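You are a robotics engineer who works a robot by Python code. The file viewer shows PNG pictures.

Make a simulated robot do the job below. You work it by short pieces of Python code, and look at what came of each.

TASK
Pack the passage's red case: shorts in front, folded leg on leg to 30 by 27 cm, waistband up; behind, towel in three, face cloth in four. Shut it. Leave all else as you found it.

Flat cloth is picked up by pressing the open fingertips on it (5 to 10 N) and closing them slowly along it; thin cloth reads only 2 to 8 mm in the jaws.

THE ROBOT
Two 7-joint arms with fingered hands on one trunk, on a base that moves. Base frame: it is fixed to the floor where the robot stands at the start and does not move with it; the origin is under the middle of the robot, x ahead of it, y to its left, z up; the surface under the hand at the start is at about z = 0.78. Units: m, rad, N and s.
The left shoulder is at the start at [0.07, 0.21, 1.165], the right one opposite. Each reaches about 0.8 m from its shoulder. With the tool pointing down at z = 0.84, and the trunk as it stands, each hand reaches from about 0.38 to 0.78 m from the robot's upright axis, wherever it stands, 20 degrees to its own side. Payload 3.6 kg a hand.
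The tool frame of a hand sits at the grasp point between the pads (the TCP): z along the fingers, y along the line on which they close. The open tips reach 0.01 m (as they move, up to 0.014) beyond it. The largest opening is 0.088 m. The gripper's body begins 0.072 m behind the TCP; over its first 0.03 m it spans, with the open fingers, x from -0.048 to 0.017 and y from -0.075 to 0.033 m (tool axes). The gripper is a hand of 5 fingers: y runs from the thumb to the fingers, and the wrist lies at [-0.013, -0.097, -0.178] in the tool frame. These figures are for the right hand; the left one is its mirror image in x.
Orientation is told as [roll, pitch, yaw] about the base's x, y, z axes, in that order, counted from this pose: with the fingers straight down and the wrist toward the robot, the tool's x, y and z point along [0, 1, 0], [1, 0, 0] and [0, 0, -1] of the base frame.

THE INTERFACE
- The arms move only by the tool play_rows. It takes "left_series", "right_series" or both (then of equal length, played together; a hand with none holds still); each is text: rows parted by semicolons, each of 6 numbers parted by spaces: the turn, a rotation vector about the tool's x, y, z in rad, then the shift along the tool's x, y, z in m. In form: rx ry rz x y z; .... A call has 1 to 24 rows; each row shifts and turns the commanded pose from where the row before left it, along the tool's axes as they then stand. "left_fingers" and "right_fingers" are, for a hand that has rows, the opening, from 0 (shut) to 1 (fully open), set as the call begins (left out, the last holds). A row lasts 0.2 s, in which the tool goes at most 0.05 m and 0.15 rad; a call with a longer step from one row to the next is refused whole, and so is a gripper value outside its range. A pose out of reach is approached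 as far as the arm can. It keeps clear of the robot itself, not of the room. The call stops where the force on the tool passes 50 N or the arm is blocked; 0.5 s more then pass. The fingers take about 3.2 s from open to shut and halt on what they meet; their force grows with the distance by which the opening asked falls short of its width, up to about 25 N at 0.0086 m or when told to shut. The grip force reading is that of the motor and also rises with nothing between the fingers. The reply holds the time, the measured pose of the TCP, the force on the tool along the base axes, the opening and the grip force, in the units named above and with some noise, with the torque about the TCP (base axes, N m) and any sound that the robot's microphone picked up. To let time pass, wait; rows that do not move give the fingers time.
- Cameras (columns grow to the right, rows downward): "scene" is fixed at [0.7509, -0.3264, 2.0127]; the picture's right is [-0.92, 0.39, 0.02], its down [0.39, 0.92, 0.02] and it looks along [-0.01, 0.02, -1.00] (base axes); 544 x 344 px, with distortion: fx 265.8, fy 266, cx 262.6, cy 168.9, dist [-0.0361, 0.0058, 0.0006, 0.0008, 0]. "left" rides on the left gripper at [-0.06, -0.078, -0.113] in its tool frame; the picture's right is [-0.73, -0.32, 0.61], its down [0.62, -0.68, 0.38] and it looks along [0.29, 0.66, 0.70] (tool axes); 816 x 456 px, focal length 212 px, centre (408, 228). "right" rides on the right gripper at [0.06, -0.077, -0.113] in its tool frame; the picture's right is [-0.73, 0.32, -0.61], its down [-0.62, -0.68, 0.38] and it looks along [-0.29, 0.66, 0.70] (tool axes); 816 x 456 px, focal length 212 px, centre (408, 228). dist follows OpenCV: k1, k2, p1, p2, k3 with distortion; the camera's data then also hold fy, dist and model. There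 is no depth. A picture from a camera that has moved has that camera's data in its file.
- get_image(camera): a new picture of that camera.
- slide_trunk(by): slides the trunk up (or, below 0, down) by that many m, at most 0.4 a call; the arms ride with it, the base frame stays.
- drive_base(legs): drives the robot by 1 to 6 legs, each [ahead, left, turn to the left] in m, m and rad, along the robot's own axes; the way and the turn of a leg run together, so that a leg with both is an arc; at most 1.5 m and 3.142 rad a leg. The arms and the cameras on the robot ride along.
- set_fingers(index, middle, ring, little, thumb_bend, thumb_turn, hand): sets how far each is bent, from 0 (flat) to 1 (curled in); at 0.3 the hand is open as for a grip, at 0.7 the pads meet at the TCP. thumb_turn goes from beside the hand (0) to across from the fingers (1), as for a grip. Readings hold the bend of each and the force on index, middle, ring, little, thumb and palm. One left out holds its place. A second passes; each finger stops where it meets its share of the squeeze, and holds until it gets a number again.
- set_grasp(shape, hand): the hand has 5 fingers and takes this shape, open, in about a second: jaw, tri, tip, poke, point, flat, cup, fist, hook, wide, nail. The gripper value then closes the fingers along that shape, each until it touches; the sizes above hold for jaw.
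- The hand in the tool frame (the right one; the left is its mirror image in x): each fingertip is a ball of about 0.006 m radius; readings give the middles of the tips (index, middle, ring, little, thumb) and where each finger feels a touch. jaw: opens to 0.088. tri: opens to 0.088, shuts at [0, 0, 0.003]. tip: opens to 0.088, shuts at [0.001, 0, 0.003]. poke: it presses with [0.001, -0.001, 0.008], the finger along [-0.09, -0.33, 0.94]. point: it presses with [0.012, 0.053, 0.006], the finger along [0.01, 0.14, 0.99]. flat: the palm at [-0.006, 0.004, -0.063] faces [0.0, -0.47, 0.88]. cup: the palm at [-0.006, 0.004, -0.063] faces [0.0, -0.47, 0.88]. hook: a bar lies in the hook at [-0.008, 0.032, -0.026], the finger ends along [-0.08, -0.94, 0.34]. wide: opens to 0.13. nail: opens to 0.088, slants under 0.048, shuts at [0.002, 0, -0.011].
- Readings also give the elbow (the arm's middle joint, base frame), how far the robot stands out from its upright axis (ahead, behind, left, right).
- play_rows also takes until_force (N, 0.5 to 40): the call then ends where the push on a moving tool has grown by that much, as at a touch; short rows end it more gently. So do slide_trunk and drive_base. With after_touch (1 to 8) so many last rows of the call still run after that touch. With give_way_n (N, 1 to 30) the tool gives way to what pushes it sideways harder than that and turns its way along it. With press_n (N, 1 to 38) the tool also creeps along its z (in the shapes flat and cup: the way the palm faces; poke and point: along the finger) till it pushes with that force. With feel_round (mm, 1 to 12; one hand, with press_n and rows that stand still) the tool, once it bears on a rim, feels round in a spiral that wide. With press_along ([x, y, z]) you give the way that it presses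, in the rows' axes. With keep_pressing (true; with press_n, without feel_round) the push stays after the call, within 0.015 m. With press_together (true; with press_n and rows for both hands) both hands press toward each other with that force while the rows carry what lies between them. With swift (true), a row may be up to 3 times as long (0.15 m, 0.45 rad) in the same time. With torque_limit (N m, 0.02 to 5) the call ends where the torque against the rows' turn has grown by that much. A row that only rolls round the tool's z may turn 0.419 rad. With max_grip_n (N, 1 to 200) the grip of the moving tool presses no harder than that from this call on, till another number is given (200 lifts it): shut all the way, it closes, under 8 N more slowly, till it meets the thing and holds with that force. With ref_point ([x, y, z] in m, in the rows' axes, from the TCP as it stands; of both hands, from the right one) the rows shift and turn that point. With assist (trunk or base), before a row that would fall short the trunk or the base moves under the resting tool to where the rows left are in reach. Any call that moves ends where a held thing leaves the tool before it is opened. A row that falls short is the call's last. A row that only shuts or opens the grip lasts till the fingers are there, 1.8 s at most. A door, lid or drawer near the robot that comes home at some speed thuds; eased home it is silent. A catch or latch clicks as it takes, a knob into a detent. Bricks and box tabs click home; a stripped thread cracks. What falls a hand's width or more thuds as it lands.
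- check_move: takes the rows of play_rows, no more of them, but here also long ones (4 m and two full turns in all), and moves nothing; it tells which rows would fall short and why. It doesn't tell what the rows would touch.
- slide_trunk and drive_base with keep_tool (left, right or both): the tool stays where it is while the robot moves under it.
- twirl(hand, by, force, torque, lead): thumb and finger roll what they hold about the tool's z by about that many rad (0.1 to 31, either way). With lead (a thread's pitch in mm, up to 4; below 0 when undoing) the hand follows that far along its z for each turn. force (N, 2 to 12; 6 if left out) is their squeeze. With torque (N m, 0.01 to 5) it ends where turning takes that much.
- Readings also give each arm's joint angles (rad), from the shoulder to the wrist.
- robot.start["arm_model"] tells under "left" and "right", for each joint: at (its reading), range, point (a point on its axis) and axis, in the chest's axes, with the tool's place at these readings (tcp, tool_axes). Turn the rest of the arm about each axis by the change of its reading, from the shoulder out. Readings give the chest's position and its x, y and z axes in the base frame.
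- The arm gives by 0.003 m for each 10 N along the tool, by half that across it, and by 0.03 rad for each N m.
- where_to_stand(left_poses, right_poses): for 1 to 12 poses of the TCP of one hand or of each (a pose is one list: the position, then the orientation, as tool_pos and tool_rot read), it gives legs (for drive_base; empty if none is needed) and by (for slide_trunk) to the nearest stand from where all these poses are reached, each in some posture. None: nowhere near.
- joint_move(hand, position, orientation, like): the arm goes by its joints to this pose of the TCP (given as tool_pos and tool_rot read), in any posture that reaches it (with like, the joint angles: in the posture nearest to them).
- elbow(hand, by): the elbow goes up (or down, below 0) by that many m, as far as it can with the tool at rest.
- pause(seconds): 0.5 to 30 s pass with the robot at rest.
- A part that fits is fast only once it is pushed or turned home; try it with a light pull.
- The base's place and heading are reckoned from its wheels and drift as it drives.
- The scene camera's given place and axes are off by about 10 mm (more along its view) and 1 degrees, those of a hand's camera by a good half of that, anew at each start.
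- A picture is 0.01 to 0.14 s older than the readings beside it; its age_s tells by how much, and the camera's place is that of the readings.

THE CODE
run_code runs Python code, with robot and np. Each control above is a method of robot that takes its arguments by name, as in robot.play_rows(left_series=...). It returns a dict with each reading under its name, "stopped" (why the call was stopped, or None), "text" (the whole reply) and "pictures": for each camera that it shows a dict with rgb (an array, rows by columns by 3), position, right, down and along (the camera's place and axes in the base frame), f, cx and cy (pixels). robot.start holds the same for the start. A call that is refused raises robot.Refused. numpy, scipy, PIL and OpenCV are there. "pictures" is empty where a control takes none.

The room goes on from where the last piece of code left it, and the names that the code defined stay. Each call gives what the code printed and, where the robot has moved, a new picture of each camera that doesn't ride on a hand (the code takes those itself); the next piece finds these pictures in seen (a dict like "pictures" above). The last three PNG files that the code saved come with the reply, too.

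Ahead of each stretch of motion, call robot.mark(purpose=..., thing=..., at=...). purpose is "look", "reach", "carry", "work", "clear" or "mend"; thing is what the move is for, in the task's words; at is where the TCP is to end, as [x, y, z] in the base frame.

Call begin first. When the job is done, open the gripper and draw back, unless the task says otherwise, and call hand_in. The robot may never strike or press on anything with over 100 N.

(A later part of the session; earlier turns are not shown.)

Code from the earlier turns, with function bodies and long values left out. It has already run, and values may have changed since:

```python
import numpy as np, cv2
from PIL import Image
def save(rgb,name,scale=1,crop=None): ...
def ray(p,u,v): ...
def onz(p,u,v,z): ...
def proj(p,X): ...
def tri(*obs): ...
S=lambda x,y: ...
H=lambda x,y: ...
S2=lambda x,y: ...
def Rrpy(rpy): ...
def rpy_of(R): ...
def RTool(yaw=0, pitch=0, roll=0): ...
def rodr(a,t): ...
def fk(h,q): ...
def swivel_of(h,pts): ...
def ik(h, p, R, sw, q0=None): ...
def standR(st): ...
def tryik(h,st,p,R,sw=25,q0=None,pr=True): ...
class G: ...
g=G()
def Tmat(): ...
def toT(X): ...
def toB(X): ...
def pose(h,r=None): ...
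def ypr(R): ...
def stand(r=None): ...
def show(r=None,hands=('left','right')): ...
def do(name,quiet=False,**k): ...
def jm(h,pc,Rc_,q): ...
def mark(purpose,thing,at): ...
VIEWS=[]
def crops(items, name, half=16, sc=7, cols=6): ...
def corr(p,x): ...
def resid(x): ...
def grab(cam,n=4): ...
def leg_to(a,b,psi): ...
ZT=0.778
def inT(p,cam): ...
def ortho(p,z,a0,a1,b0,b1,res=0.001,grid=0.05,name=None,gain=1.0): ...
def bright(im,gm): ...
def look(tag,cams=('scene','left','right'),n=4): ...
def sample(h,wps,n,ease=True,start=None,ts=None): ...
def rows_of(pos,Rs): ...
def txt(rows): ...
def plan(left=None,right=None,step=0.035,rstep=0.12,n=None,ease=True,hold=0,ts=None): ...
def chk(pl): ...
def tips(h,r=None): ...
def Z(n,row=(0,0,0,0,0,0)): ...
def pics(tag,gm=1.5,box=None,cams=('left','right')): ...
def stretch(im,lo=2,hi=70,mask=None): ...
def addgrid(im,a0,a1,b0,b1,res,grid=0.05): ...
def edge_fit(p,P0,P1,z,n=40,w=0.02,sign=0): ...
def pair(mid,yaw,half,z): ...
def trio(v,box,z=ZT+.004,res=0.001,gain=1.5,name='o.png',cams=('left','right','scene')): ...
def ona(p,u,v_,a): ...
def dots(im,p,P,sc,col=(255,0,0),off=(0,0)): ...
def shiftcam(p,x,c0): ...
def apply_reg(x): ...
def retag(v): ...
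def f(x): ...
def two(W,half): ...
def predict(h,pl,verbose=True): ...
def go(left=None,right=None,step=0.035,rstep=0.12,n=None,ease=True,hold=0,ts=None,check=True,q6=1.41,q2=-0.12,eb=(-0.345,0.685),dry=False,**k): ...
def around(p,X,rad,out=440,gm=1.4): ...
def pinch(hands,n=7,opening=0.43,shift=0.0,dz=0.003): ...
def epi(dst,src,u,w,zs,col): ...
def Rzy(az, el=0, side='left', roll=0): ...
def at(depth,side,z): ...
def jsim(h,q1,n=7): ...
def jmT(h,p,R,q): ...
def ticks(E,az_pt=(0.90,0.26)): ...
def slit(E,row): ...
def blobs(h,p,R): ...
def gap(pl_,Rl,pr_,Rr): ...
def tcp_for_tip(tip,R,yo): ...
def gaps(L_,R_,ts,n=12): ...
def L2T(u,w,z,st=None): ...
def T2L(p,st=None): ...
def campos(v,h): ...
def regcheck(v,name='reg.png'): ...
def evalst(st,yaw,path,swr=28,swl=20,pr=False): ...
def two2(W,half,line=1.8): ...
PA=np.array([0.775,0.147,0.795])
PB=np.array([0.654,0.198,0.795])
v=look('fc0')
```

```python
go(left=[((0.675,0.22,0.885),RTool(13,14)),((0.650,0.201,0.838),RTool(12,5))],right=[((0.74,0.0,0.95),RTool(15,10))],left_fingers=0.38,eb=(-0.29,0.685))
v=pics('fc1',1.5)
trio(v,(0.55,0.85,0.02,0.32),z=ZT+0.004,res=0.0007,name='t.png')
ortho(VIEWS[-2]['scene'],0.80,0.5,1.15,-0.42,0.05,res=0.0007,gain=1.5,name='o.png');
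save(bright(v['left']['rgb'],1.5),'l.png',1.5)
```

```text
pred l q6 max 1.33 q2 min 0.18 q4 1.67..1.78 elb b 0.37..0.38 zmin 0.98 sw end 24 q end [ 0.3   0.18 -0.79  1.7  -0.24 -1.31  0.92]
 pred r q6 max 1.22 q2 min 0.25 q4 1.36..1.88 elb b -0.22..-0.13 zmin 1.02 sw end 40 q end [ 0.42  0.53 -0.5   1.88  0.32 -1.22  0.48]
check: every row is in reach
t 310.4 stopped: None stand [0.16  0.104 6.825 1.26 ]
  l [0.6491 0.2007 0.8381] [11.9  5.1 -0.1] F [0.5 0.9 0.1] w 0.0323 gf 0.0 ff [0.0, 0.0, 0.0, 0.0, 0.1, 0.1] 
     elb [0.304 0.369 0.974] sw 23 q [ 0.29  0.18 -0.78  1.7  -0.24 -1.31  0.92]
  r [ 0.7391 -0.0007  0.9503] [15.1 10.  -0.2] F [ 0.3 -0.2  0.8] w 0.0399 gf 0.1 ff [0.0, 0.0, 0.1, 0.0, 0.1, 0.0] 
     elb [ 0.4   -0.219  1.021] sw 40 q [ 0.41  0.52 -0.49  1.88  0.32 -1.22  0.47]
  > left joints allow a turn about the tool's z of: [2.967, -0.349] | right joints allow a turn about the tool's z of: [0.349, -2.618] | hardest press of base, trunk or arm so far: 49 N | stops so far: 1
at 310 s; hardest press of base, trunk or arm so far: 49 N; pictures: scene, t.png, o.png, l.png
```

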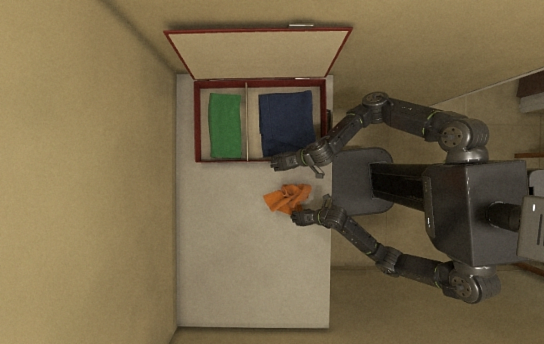

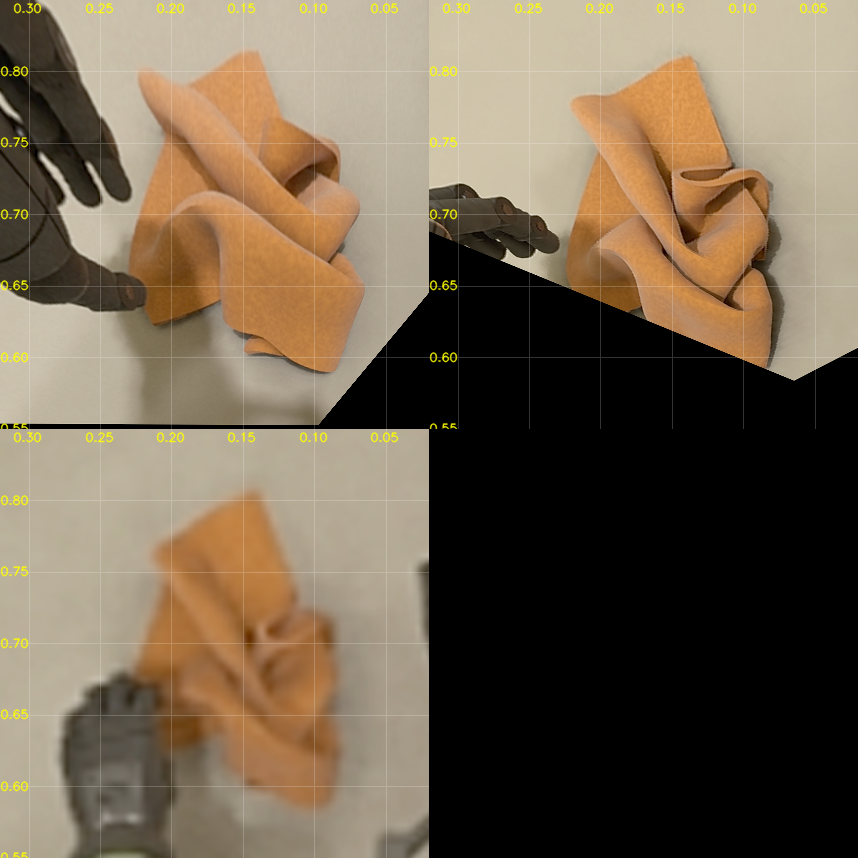

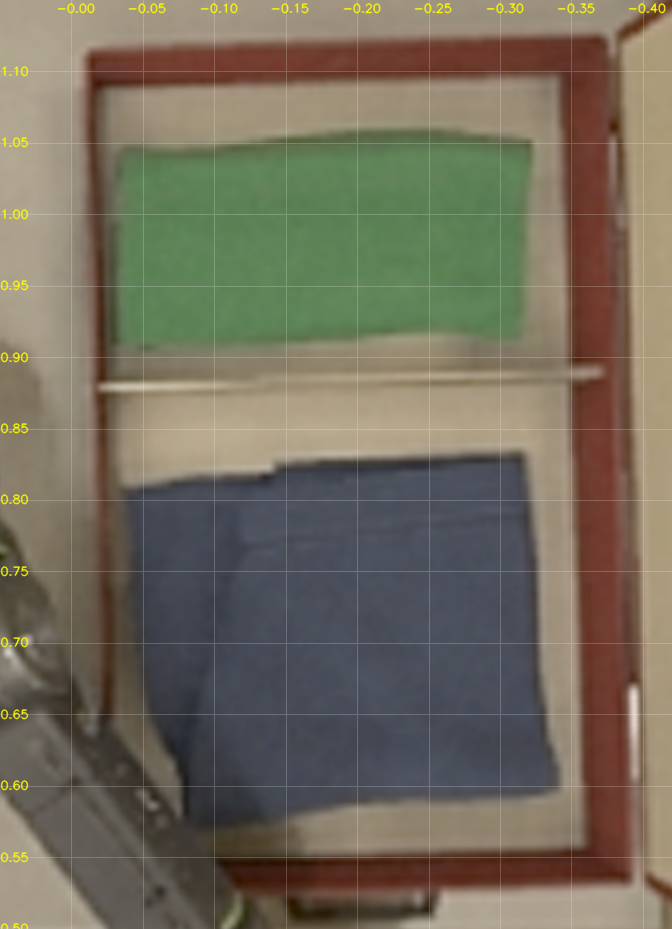

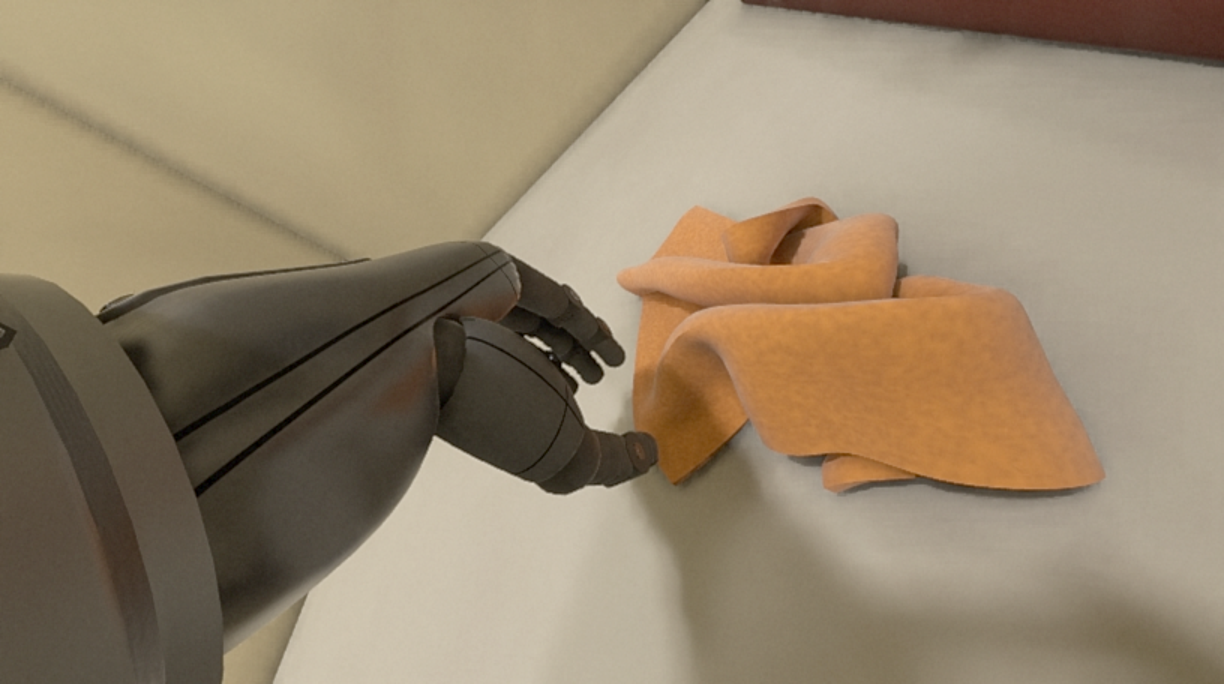

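```python
go(left=[((0.658,0.198,0.80),RTool(14,1))],n=5)
pinch(('left',),n=7,opening=0.38)
v=pics('fc2',1.5)
```

```text
pred l q6 max 1.30 q2 min 0.12 q4 1.52..1.68 elb b 0.35..0.37 zmin 0.97 sw end 22 q end [ 0.32  0.12 -0.77  1.52 -0.22 -1.25  0.94]
check: every row is in reach
t 312.0 stopped: None stand [0.16  0.104 6.825 1.26 ]
  l [0.6586 0.1986 0.8   ] [14.   1.1 -0.1] F [0.4 0.8 0.5] w 0.0323 gf 0.2 ff [0.1, 0.0, 0.0, 0.1, 0.0, 0.1] 
     elb [0.314 0.353 0.976] sw 22 q [ 0.32  0.12 -0.76  1.52 -0.22 -1.25  0.94]
  r [ 0.7391 -0.0006  0.9503] [15.1 10.  -0.2] F [ 0.5 -0.2  0.4] w 0.0399 gf 0.0 ff [0.0, 0.0, 0.0, 0.0, 0.1, 0.1] 
     elb [ 0.4   -0.219  1.021] sw 40 q [ 0.41  0.52 -0.49  1.88  0.32 -1.22  0.47]
  > left joints allow a turn about the tool's z of: [2.443, -0.349] | hardest press of base, trunk or arm so far: 49 N | stops so far: 1
touch z [np.float64(0.7925)] [array([0.3, 2.1, 8.3])]
t 317.6 stopped: None stand [0.159 0.104 6.82  1.26 ]
  l [0.6592 0.1978 0.7929] [13.9  1.2 -0.2] F [-0.5 -0.7  6.1] w 0.0 gf 24.8 ff [0.0, 0.1, 0.0, 0.1, 0.0, 0.0] 
     elb [0.314 0.351 0.975] sw 22 q [ 0.32  0.12 -0.76  1.49 -0.22 -1.22  0.94]
  r [ 0.7389 -0.001   0.9505] [15.1 10.1 -0.2] F [0.1 0.2 0.9] w 0.0399 gf 0.0 ff [0.0, 0.0, 0.0, 0.0, 0.0, 0.0] 
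     elb [ 0.401 -0.219  1.021] sw 40 q [ 0.42  0.52 -0.49  1.88  0.32 -1.22  0.47]
  > left joints allow a turn about the tool's z of: [2.443, -0.349] | hardest press of base, trunk or arm so far: 49 N | stops so far: 1
at 318 s; hardest press of base, trunk or arm so far: 49 N; pictures: scene, l.png, r.png
```

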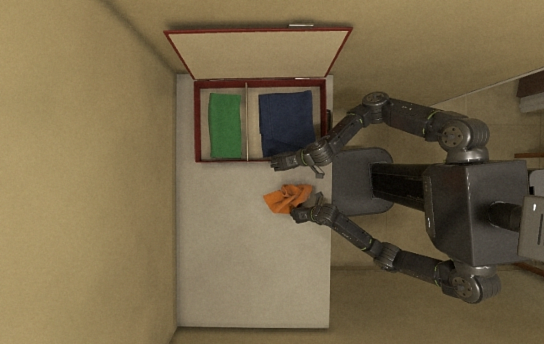

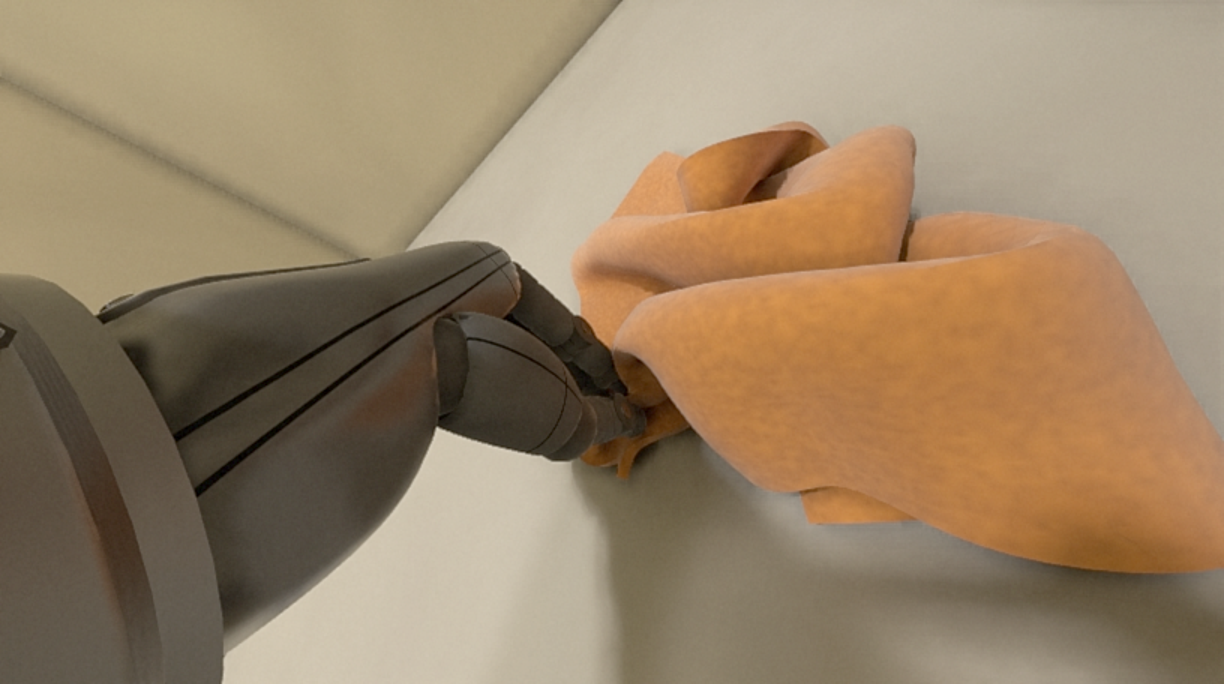

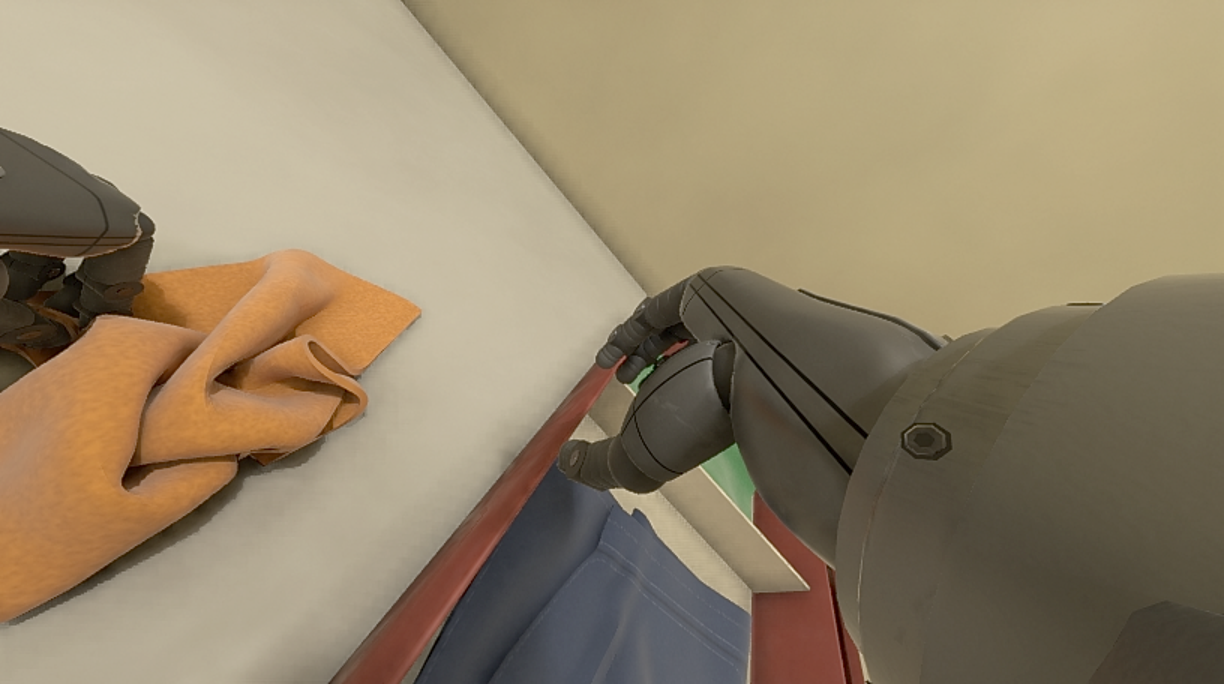

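```python
mark('work','face cloth',(0.69,0.36,0.81))
go(left=[((0.660,0.225,0.815),RTool(8,1)),((0.672,0.29,0.82),RTool(-10,1)),((0.69,0.345,0.815),RTool(-25,1))],n=10)
v=pics('fc3',1.5)
trio(v,(0.5,0.92,0.0,0.48),z=ZT+0.004,res=0.0008,name='t.png')
```

```text
pred l q6 max 1.23 q2 min 0.16 q4 1.43..1.64 elb b 0.36..0.49 zmin 0.98 sw end 56 q end [ 0.52  0.6  -0.79  1.43  0.8  -0.81 -0.04]
check: every row is in reach
t 320.9 stopped: None stand [0.16  0.105 6.825 1.26 ]
  l [0.6888 0.3457 0.8122] [-24.7   0.5  -0. ] F [0.  0.5 0. ] w 0.0 gf 24.8 ff [0.0, 0.0, 0.1, 0.1, 0.0, 0.1] 
     elb [0.329 0.492 1.038] sw 55 q [ 0.5   0.59 -0.77  1.43  0.78 -0.83 -0.04]
  r [0.7391 0.0001 0.9505] [15.1 10.  -0.3] F [ 0.  -0.1  0.9] w 0.0399 gf 0.1 ff [0.0, 0.0, 0.1, 0.0, 0.0, 0.0] 
     elb [ 0.4   -0.219  1.021] sw 40 q [ 0.41  0.52 -0.49  1.88  0.32 -1.22  0.47]
  > left joints allow a turn about the tool's z of: [1.396, -1.396] | hardest press of base, trunk or arm so far: 49 N | stops so far: 1
at 321 s; hardest press of base, trunk or arm so far: 49 N; pictures: scene, l.png, r.png, t.png
```

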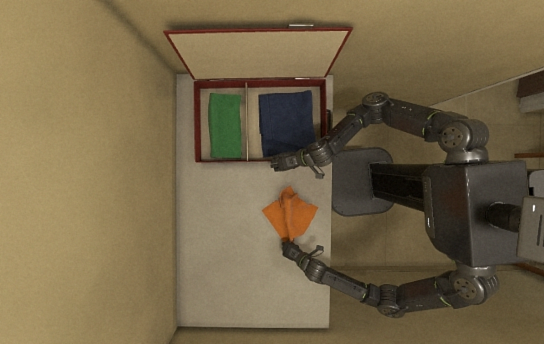

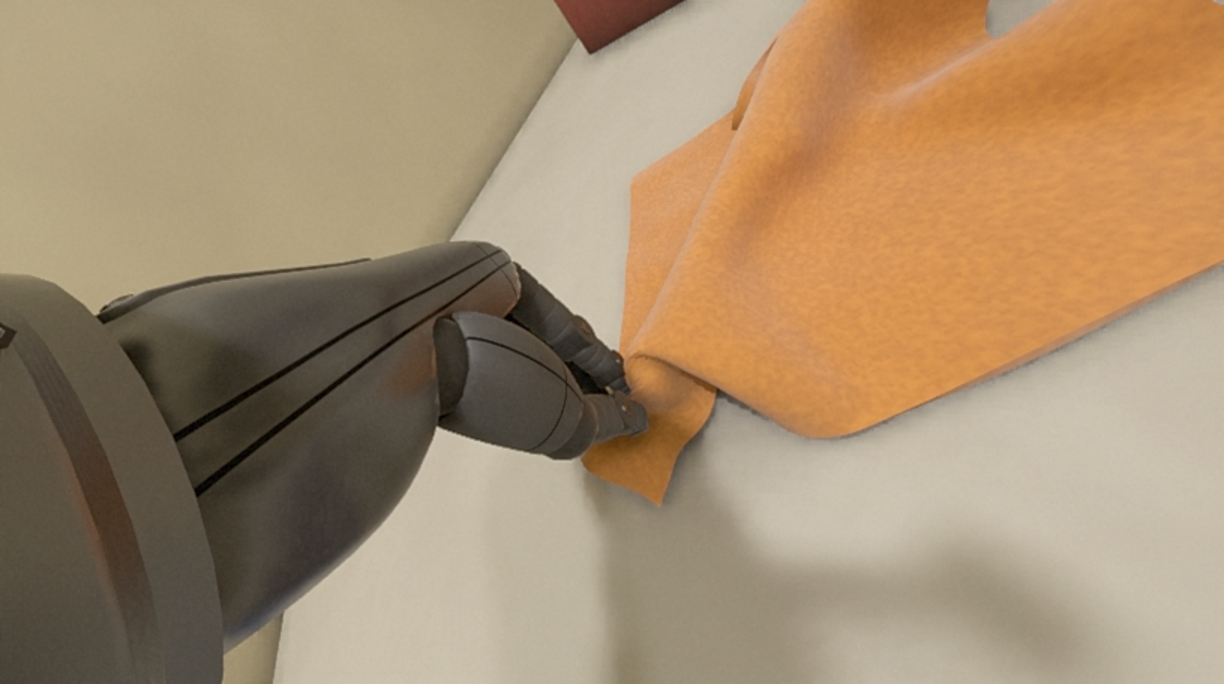

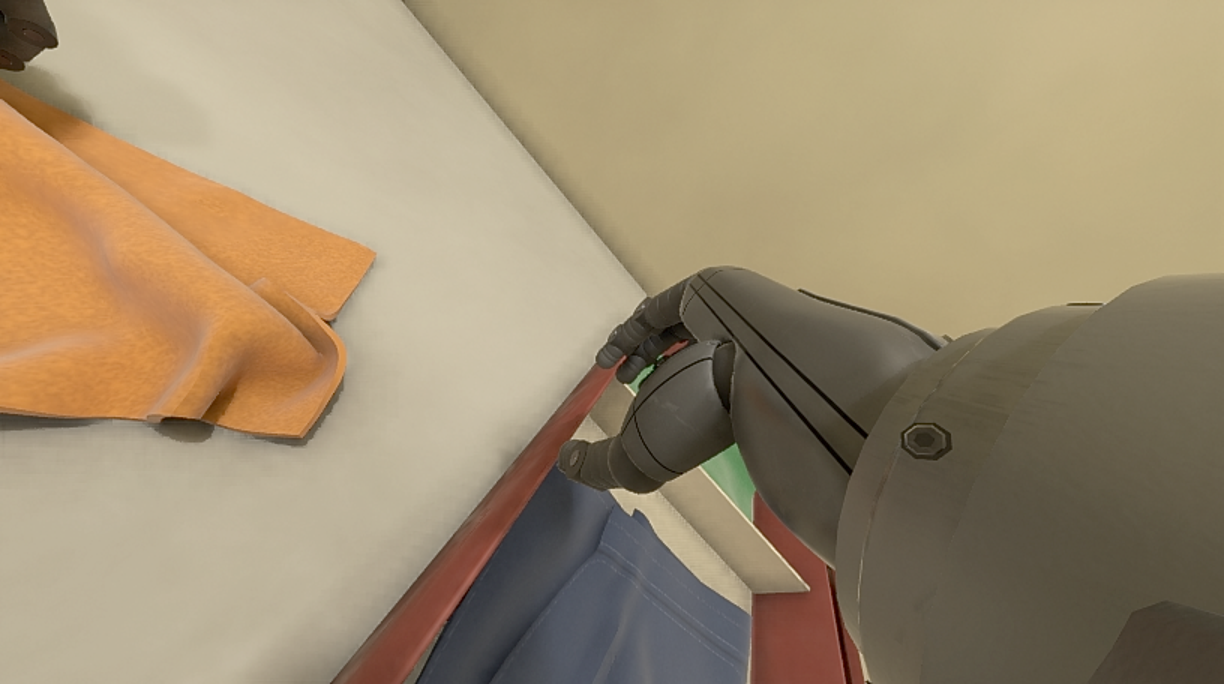

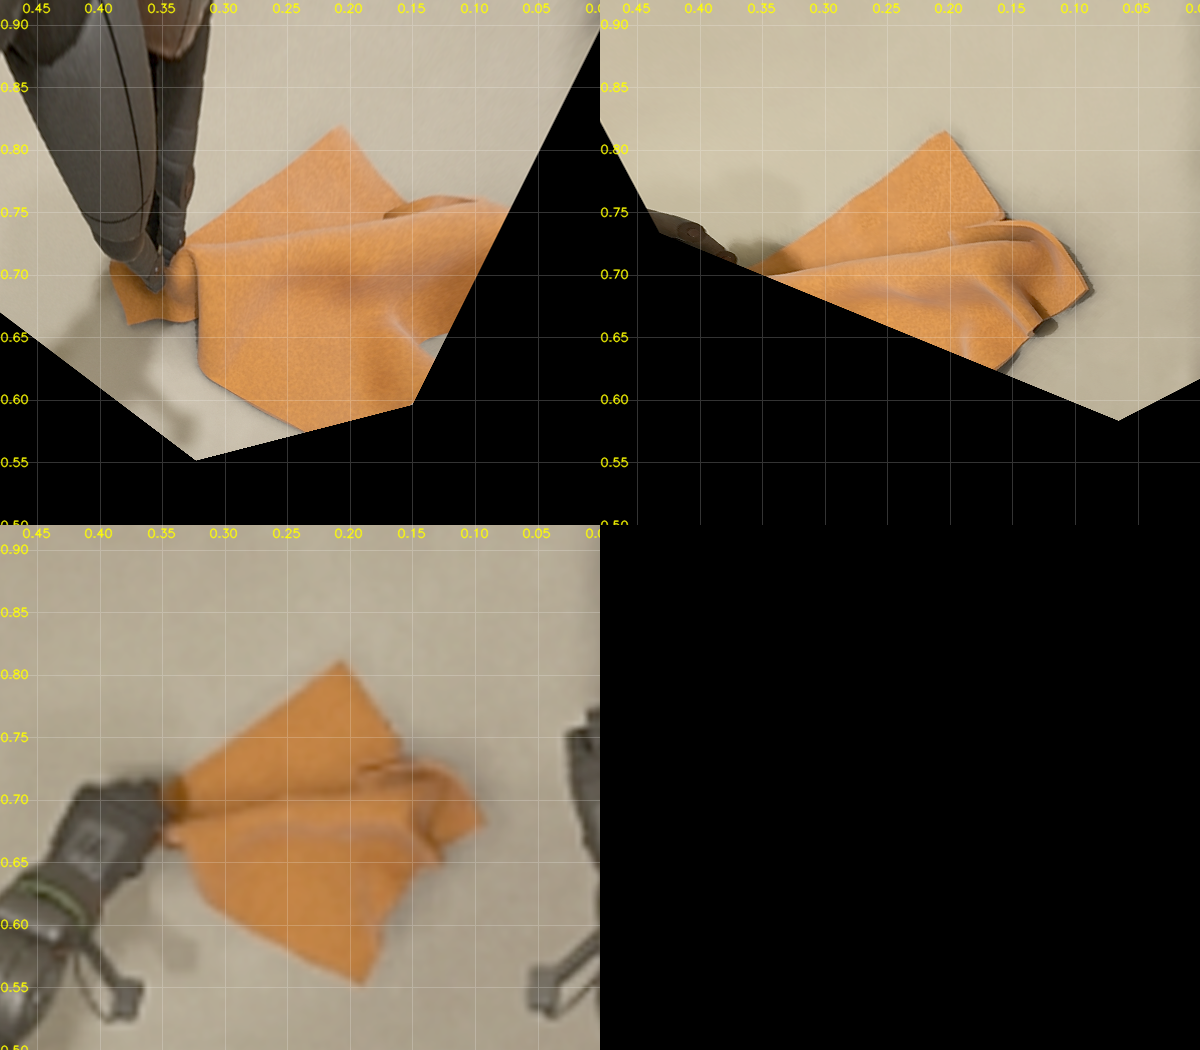

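```python
ST=(0.115,0.31,-10,1.26)
print(L2T(*T2L(pose('left')[0]),ST).round(3),L2T(*T2L(toT(g.last['left_elbow'])),ST).round(3))
for y in (-10,-20): tryik('right',ST,(0.595,0.24,0.795),RTool(y),24)
mark('reach','face cloth',(0.595,0.24,0.80))
r=do('drive_base',legs=[leg_to(*ST[:3])]);print(r['stands out'])
v=pics('fc4',1.5)
trio(v,(0.5,0.92,0.04,0.52),z=ZT+0.004,res=0.0008,name='t.png')
```

```text
[0.691 0.387 0.812] [0.389 0.632 1.038]
r [0.595 0.24  0.795] err 0.000 sw 24 elb [0.27 0.06 0.98] wr [0.5  0.24 0.97] q [ 0.36  0.09 -0.89  1.48 -0.18 -1.24  0.94]
r [0.595 0.24  0.795] err 0.000 sw 24 elb [0.27 0.07 0.98] wr [0.5  0.26 0.97] q [ 0.38  0.06 -0.92  1.44 -0.24 -1.33  1.13]
t 323.0 stopped: None stand [ 0.115  0.312 -9.954  1.26 ]
  l [0.6905 0.3896 0.8121] [-41.4   0.5  -0.1] F [0.  0.2 0. ] w 0.0 gf 24.5 ff [0.0, 0.0, 0.0, 0.0, 0.1, 0.1] 
     elb [0.388 0.633 1.038] sw 55 q [ 0.5   0.59 -0.77  1.43  0.78 -0.83 -0.04]
  r [0.6389 0.0442 0.9507] [-1.7 10.  -0.3] F [-0.7  0.2  0.4] w 0.0399 gf 0.1 ff [0.0, 0.0, 0.1, 0.0, 0.0, 0.0] 
     elb [ 0.252 -0.069  1.021] sw 40 q [ 0.41  0.52 -0.49  1.88  0.32 -1.22  0.47]
  > hardest press of base, trunk or arm so far: 49 N | stops so far: 1
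[0.62, 0.27, 0.44, 0.42]
at 323 s; hardest press of base, trunk or arm so far: 49 N; pictures: scene, l.png, r.png, t.png
```

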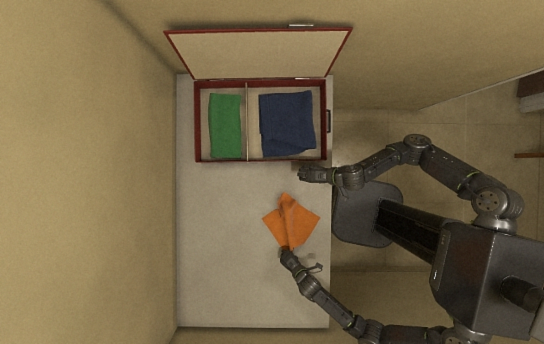

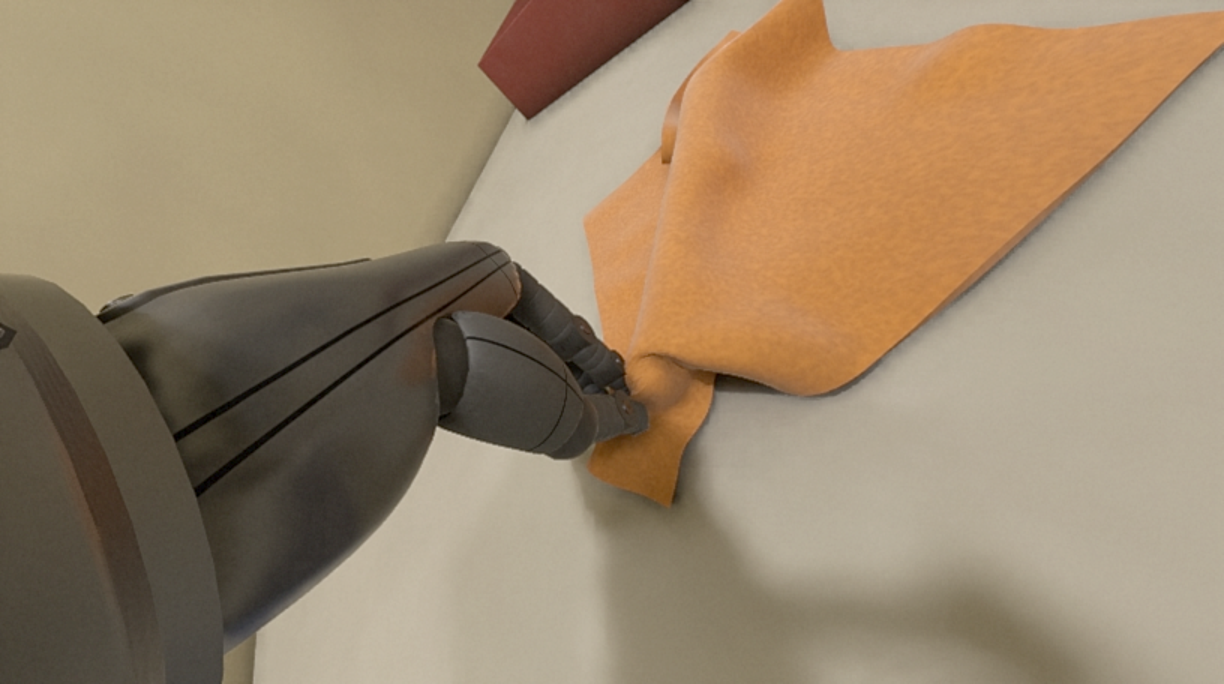

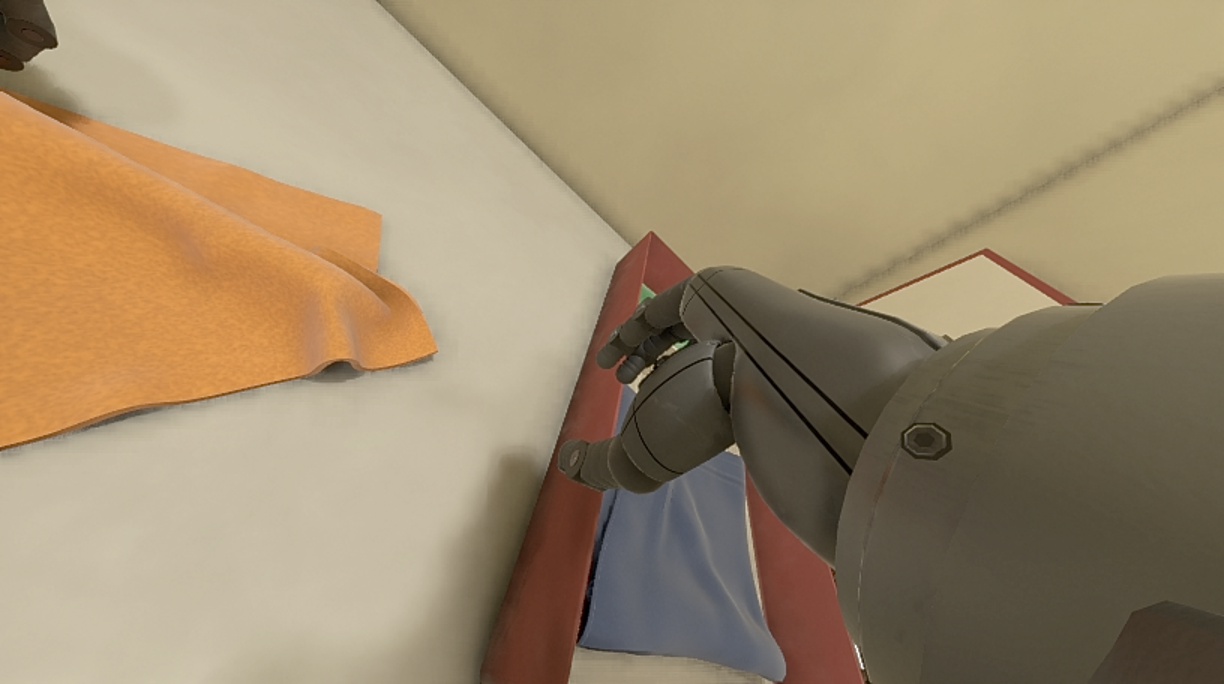

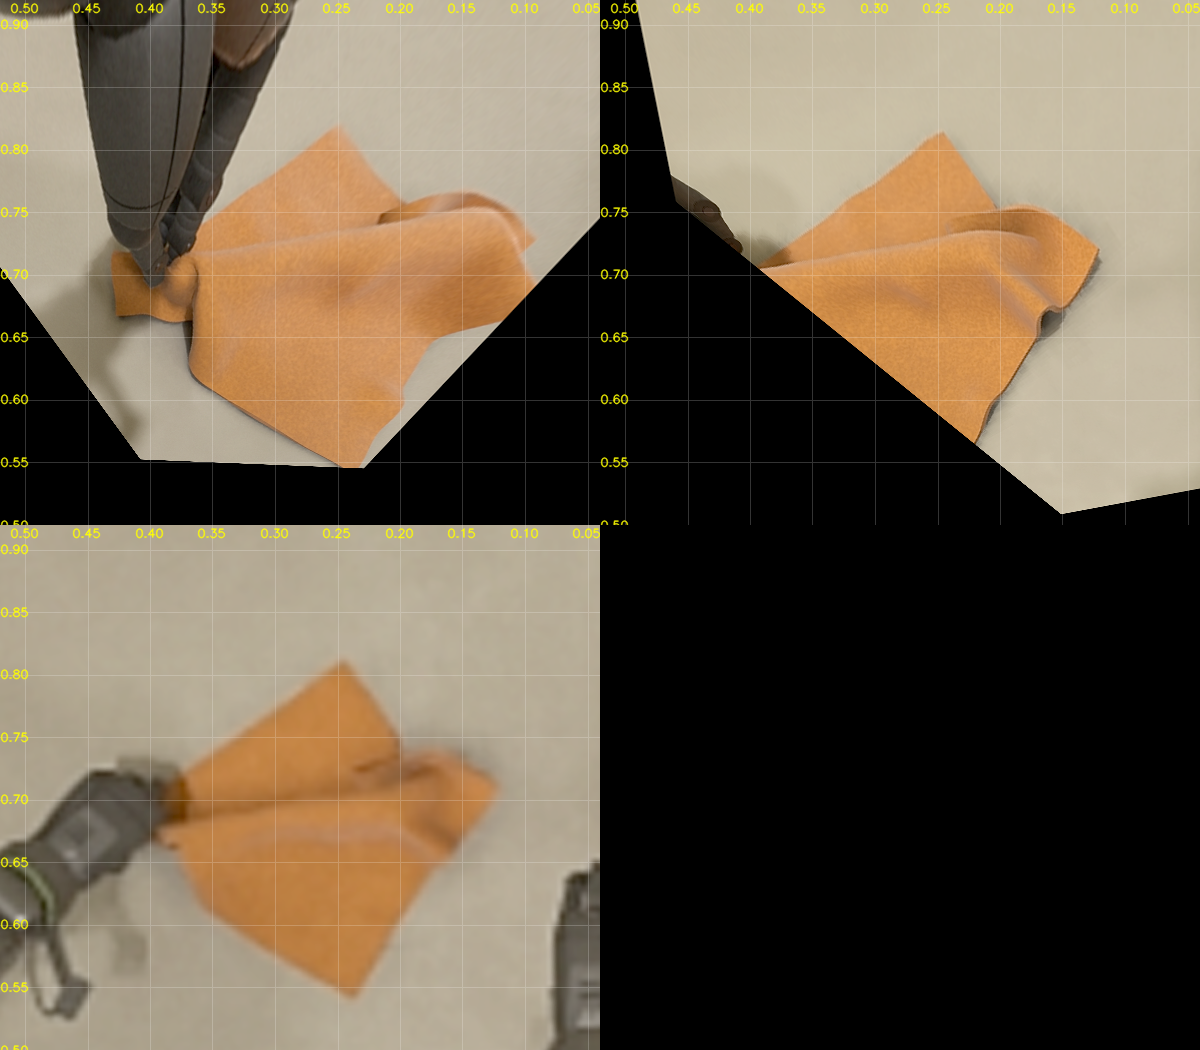

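```python
PC=np.array([0.579,0.245,0.80])
print('gap',gap(*pose('left'),PC,RTool(-17)))
go(right=[((0.605,0.17,0.885),RTool(-8,14)),((0.582,0.238,0.83),RTool(-15,6)),((0.579,0.245,0.808),RTool(-17,2))],right_fingers=0.38)
v=pics('fc5',1.5)
im=ortho(v['right'],ZT+.004,0.5,0.68,0.16,0.36,res=0.0003,gain=1.4,grid=0.02)
for t in tips('right'): cv2.drawMarker(im,(int((0.36-t[1])/0.0003),int((0.68-t[0])/0.0003)),(0,0,255),cv2.MARKER_CROSS,12,2)
Image.fromarray(im).save('t.png')
```

```text
gap 0.056350461955990576
 pred r q6 max 1.31 q2 min -0.01 q4 1.57..1.92 elb b -0.06..0.10 zmin 0.96 sw end 10 q end [ 0.21 -0.01 -0.77  1.57 -0.4  -1.3   0.93]
check: every row is in reach
t 326.3 stopped: None stand [ 0.115  0.312 -9.967  1.26 ]
  l [0.6908 0.3893 0.812 ] [-41.5   0.5  -0.1] F [-0.5  0.4  0. ] w 0.0 gf 24.9 ff [0.0, 0.0, 0.0, 0.0, 0.0, 0.1] 
     elb [0.389 0.632 1.038] sw 55 q [ 0.5   0.59 -0.77  1.43  0.78 -0.83 -0.04]
  r [0.5795 0.2438 0.8078] [-17.1   2.1   0.2] F [-1.2 -0.  -0.1] w 0.0336 gf 0.1 ff [0.0, 0.1, 0.0, 0.1, 0.0, 0.0] 
     elb [0.23  0.101 0.965] sw 10 q [ 0.21 -0.01 -0.76  1.58 -0.4  -1.3   0.93]
  > right joints allow a turn about the tool's z of: [0.175, -2.793] | hardest press of base, trunk or arm so far: 49 N | stops so far: 1
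at 326 s; hardest press of base, trunk or arm so far: 49 N; pictures: scene, l.png, r.png, t.png
```

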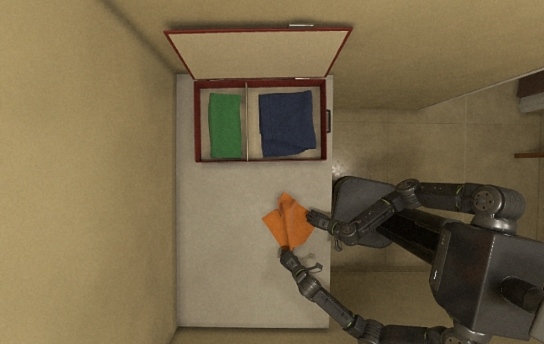

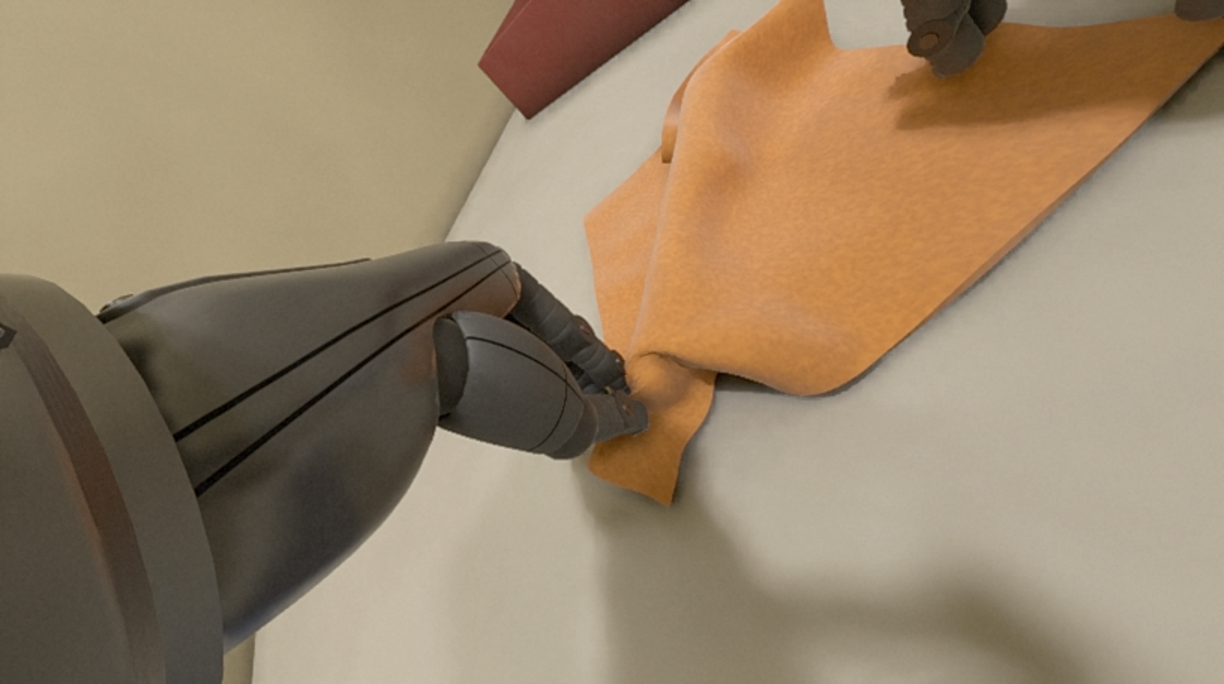

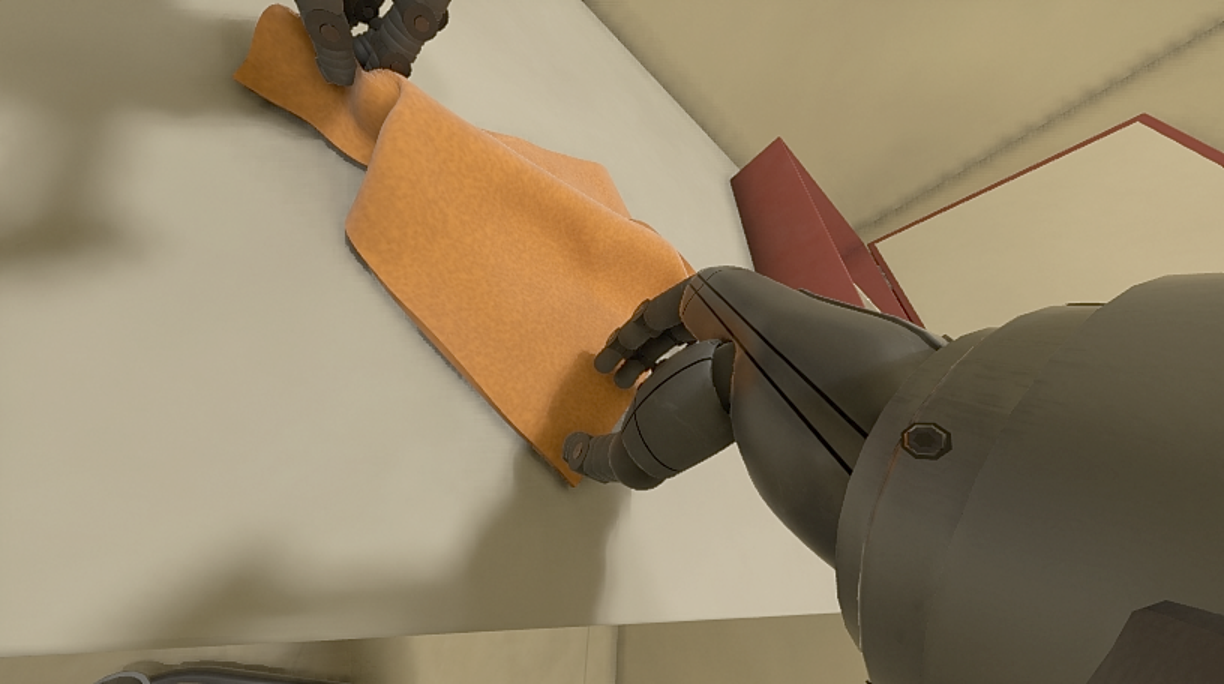

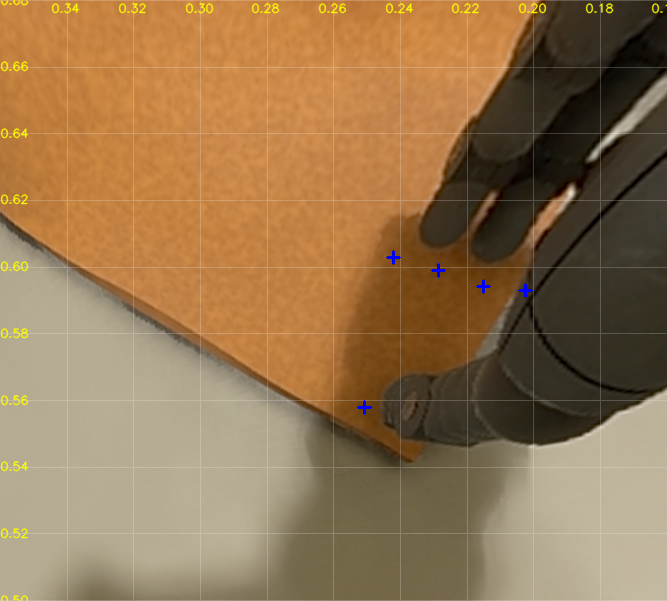

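```python
pinch(('right',),n=7,opening=0.38,dz=0.0065)
v=pics('fc6',1.5)
```

```text
touch z [np.float64(0.7927)] [array([-0.5, -0.7,  8.4])]
t 331.5 stopped: None stand [ 0.114  0.312 -9.967  1.26 ]
  l [0.6905 0.3893 0.8122] [-41.5   0.5  -0.1] F [-0.2  0.3  0. ] w 0.0 gf 24.8 ff [0.0, 0.0, 0.1, 0.1, 0.1, 0.0] 
     elb [0.389 0.632 1.038] sw 55 q [ 0.51  0.59 -0.77  1.43  0.78 -0.83 -0.04]
  r [0.5805 0.2444 0.7929] [-17.1   2.3   0.3] F [-0.7 -0.6  7.4] w 0.0 gf 25.4 ff [0.0, 0.0, 0.0, 0.0, 0.0, 0.0] 
     elb [0.23  0.102 0.965] sw 10 q [ 0.2  -0.01 -0.76  1.52 -0.41 -1.25  0.95]
  > right joints allow a turn about the tool's z of: [0.175, -2.618] | hardest press of base, trunk or arm so far: 49 N | stops so far: 1
at 332 s; hardest press of base, trunk or arm so far: 49 N; pictures: scene, l.png, r.png
```

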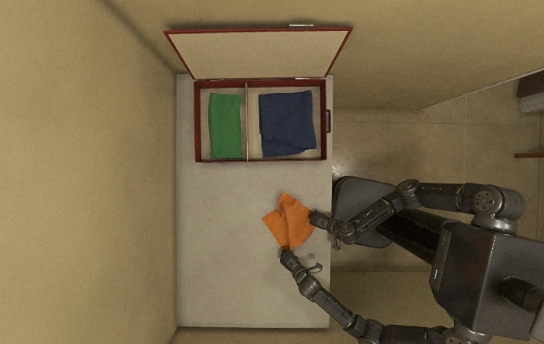

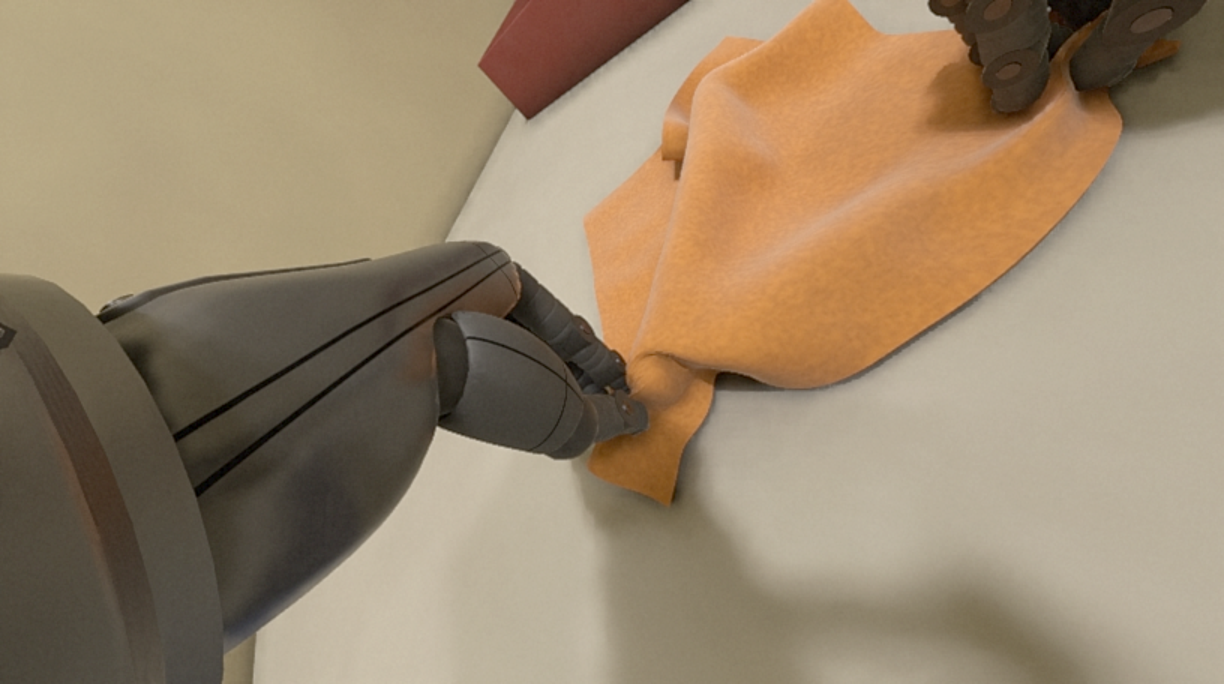

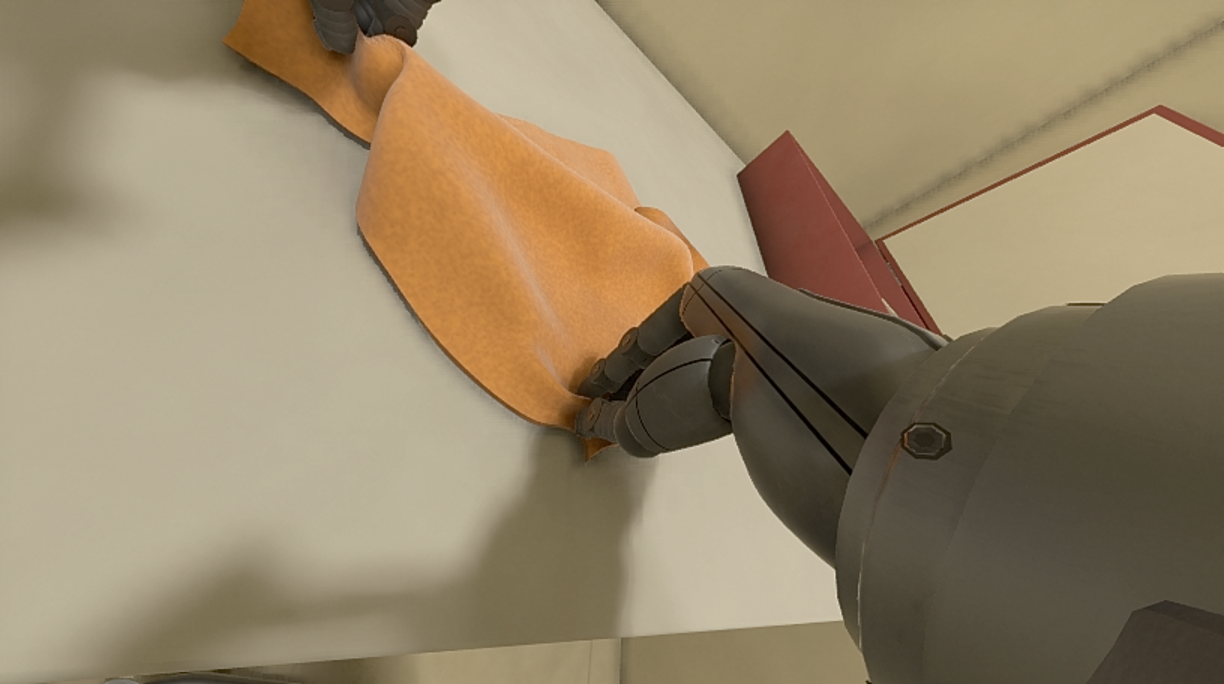

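```python
def hands(mid,line,half,z,pitch,dl=-6,dr=10):
    a,b=pair(mid,line,half,z);return (a,RTool(line+dl,pitch)),(b,RTool(line+dr,pitch))
def hpath(W,**k):
    o=[hands(*w,**k) for w in W];return [x[0] for x in o],[x[1] for x in o]
mark('work','face cloth',(0.65,0.15,1.08))
W=[((0.645,0.305),-27,0.097,0.86,14),((0.655,0.28),-16,0.105,0.96,32),((0.655,0.26),-10,0.109,1.08,48)]
L_,R_=hpath(W);gaps(L_,R_,None)
go(left=L_,right=R_,step=0.03,hold=3)
v=pics('fc7',1.5,(0.45,0.95,0.0,0.65))
```

```text
gap [0.06  0.059 0.06  0.061 0.068 0.074 0.08  0.084 0.087 0.09  0.092 0.093 0.093] 
 dist [0.183 0.185 0.188 0.193 0.198 0.204 0.207 0.211 0.214 0.216 0.217 0.218 0.218]
 pred l q6 max 0.85 q2 min 0.38 q4 1.48..2.26 elb b 0.60..0.66 zmin 0.98 sw end 25 q end [ 0.12  0.38 -0.32  2.26 -0.19 -0.85  0.54]
 pred r q6 max 1.27 q2 min 0.00 q4 1.57..2.19 elb b -0.03..0.10 zmin 0.96 sw end 33 q end [ 0.33  0.41 -0.67  2.19 -0.38 -0.98  0.81]
check: every row is in reach
t 334.8 stopped: None stand [ 0.114  0.311 -9.967  1.26 ]
  l [0.6729 0.3659 1.0806] [-15.8  48.   -0.2] F [-0.9 -7.8 -0.5] w 0.0 gf 25.3 ff [0.0, 0.1, 0.0, 0.1, 0.0, 0.1] 
     elb [0.294 0.593 0.975] sw 24 q [ 0.12  0.35 -0.3   2.26 -0.18 -0.85  0.51]
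  r [0.6372 0.154  1.0778] [ 0.7 47.8 -0.2] F [1.5 7.4 0.7] w 0.0 gf 25.6 ff [0.0, 0.0, 0.1, 0.0, 0.0, 0.0] 
     elb [ 0.239 -0.03   0.994] sw 33 q [ 0.33  0.4  -0.67  2.19 -0.38 -0.97  0.8 ]
  > left joints allow a turn about the tool's z of: [4.887, -0.524] | right joints allow a turn about the tool's z of: [0.873, -5.061] | hardest press of base, trunk or arm so far: 49 N | stops so far: 1
at 337 s; hardest press of base, trunk or arm so far: 49 N; pictures: scene, l.png, r.png, o.png
```

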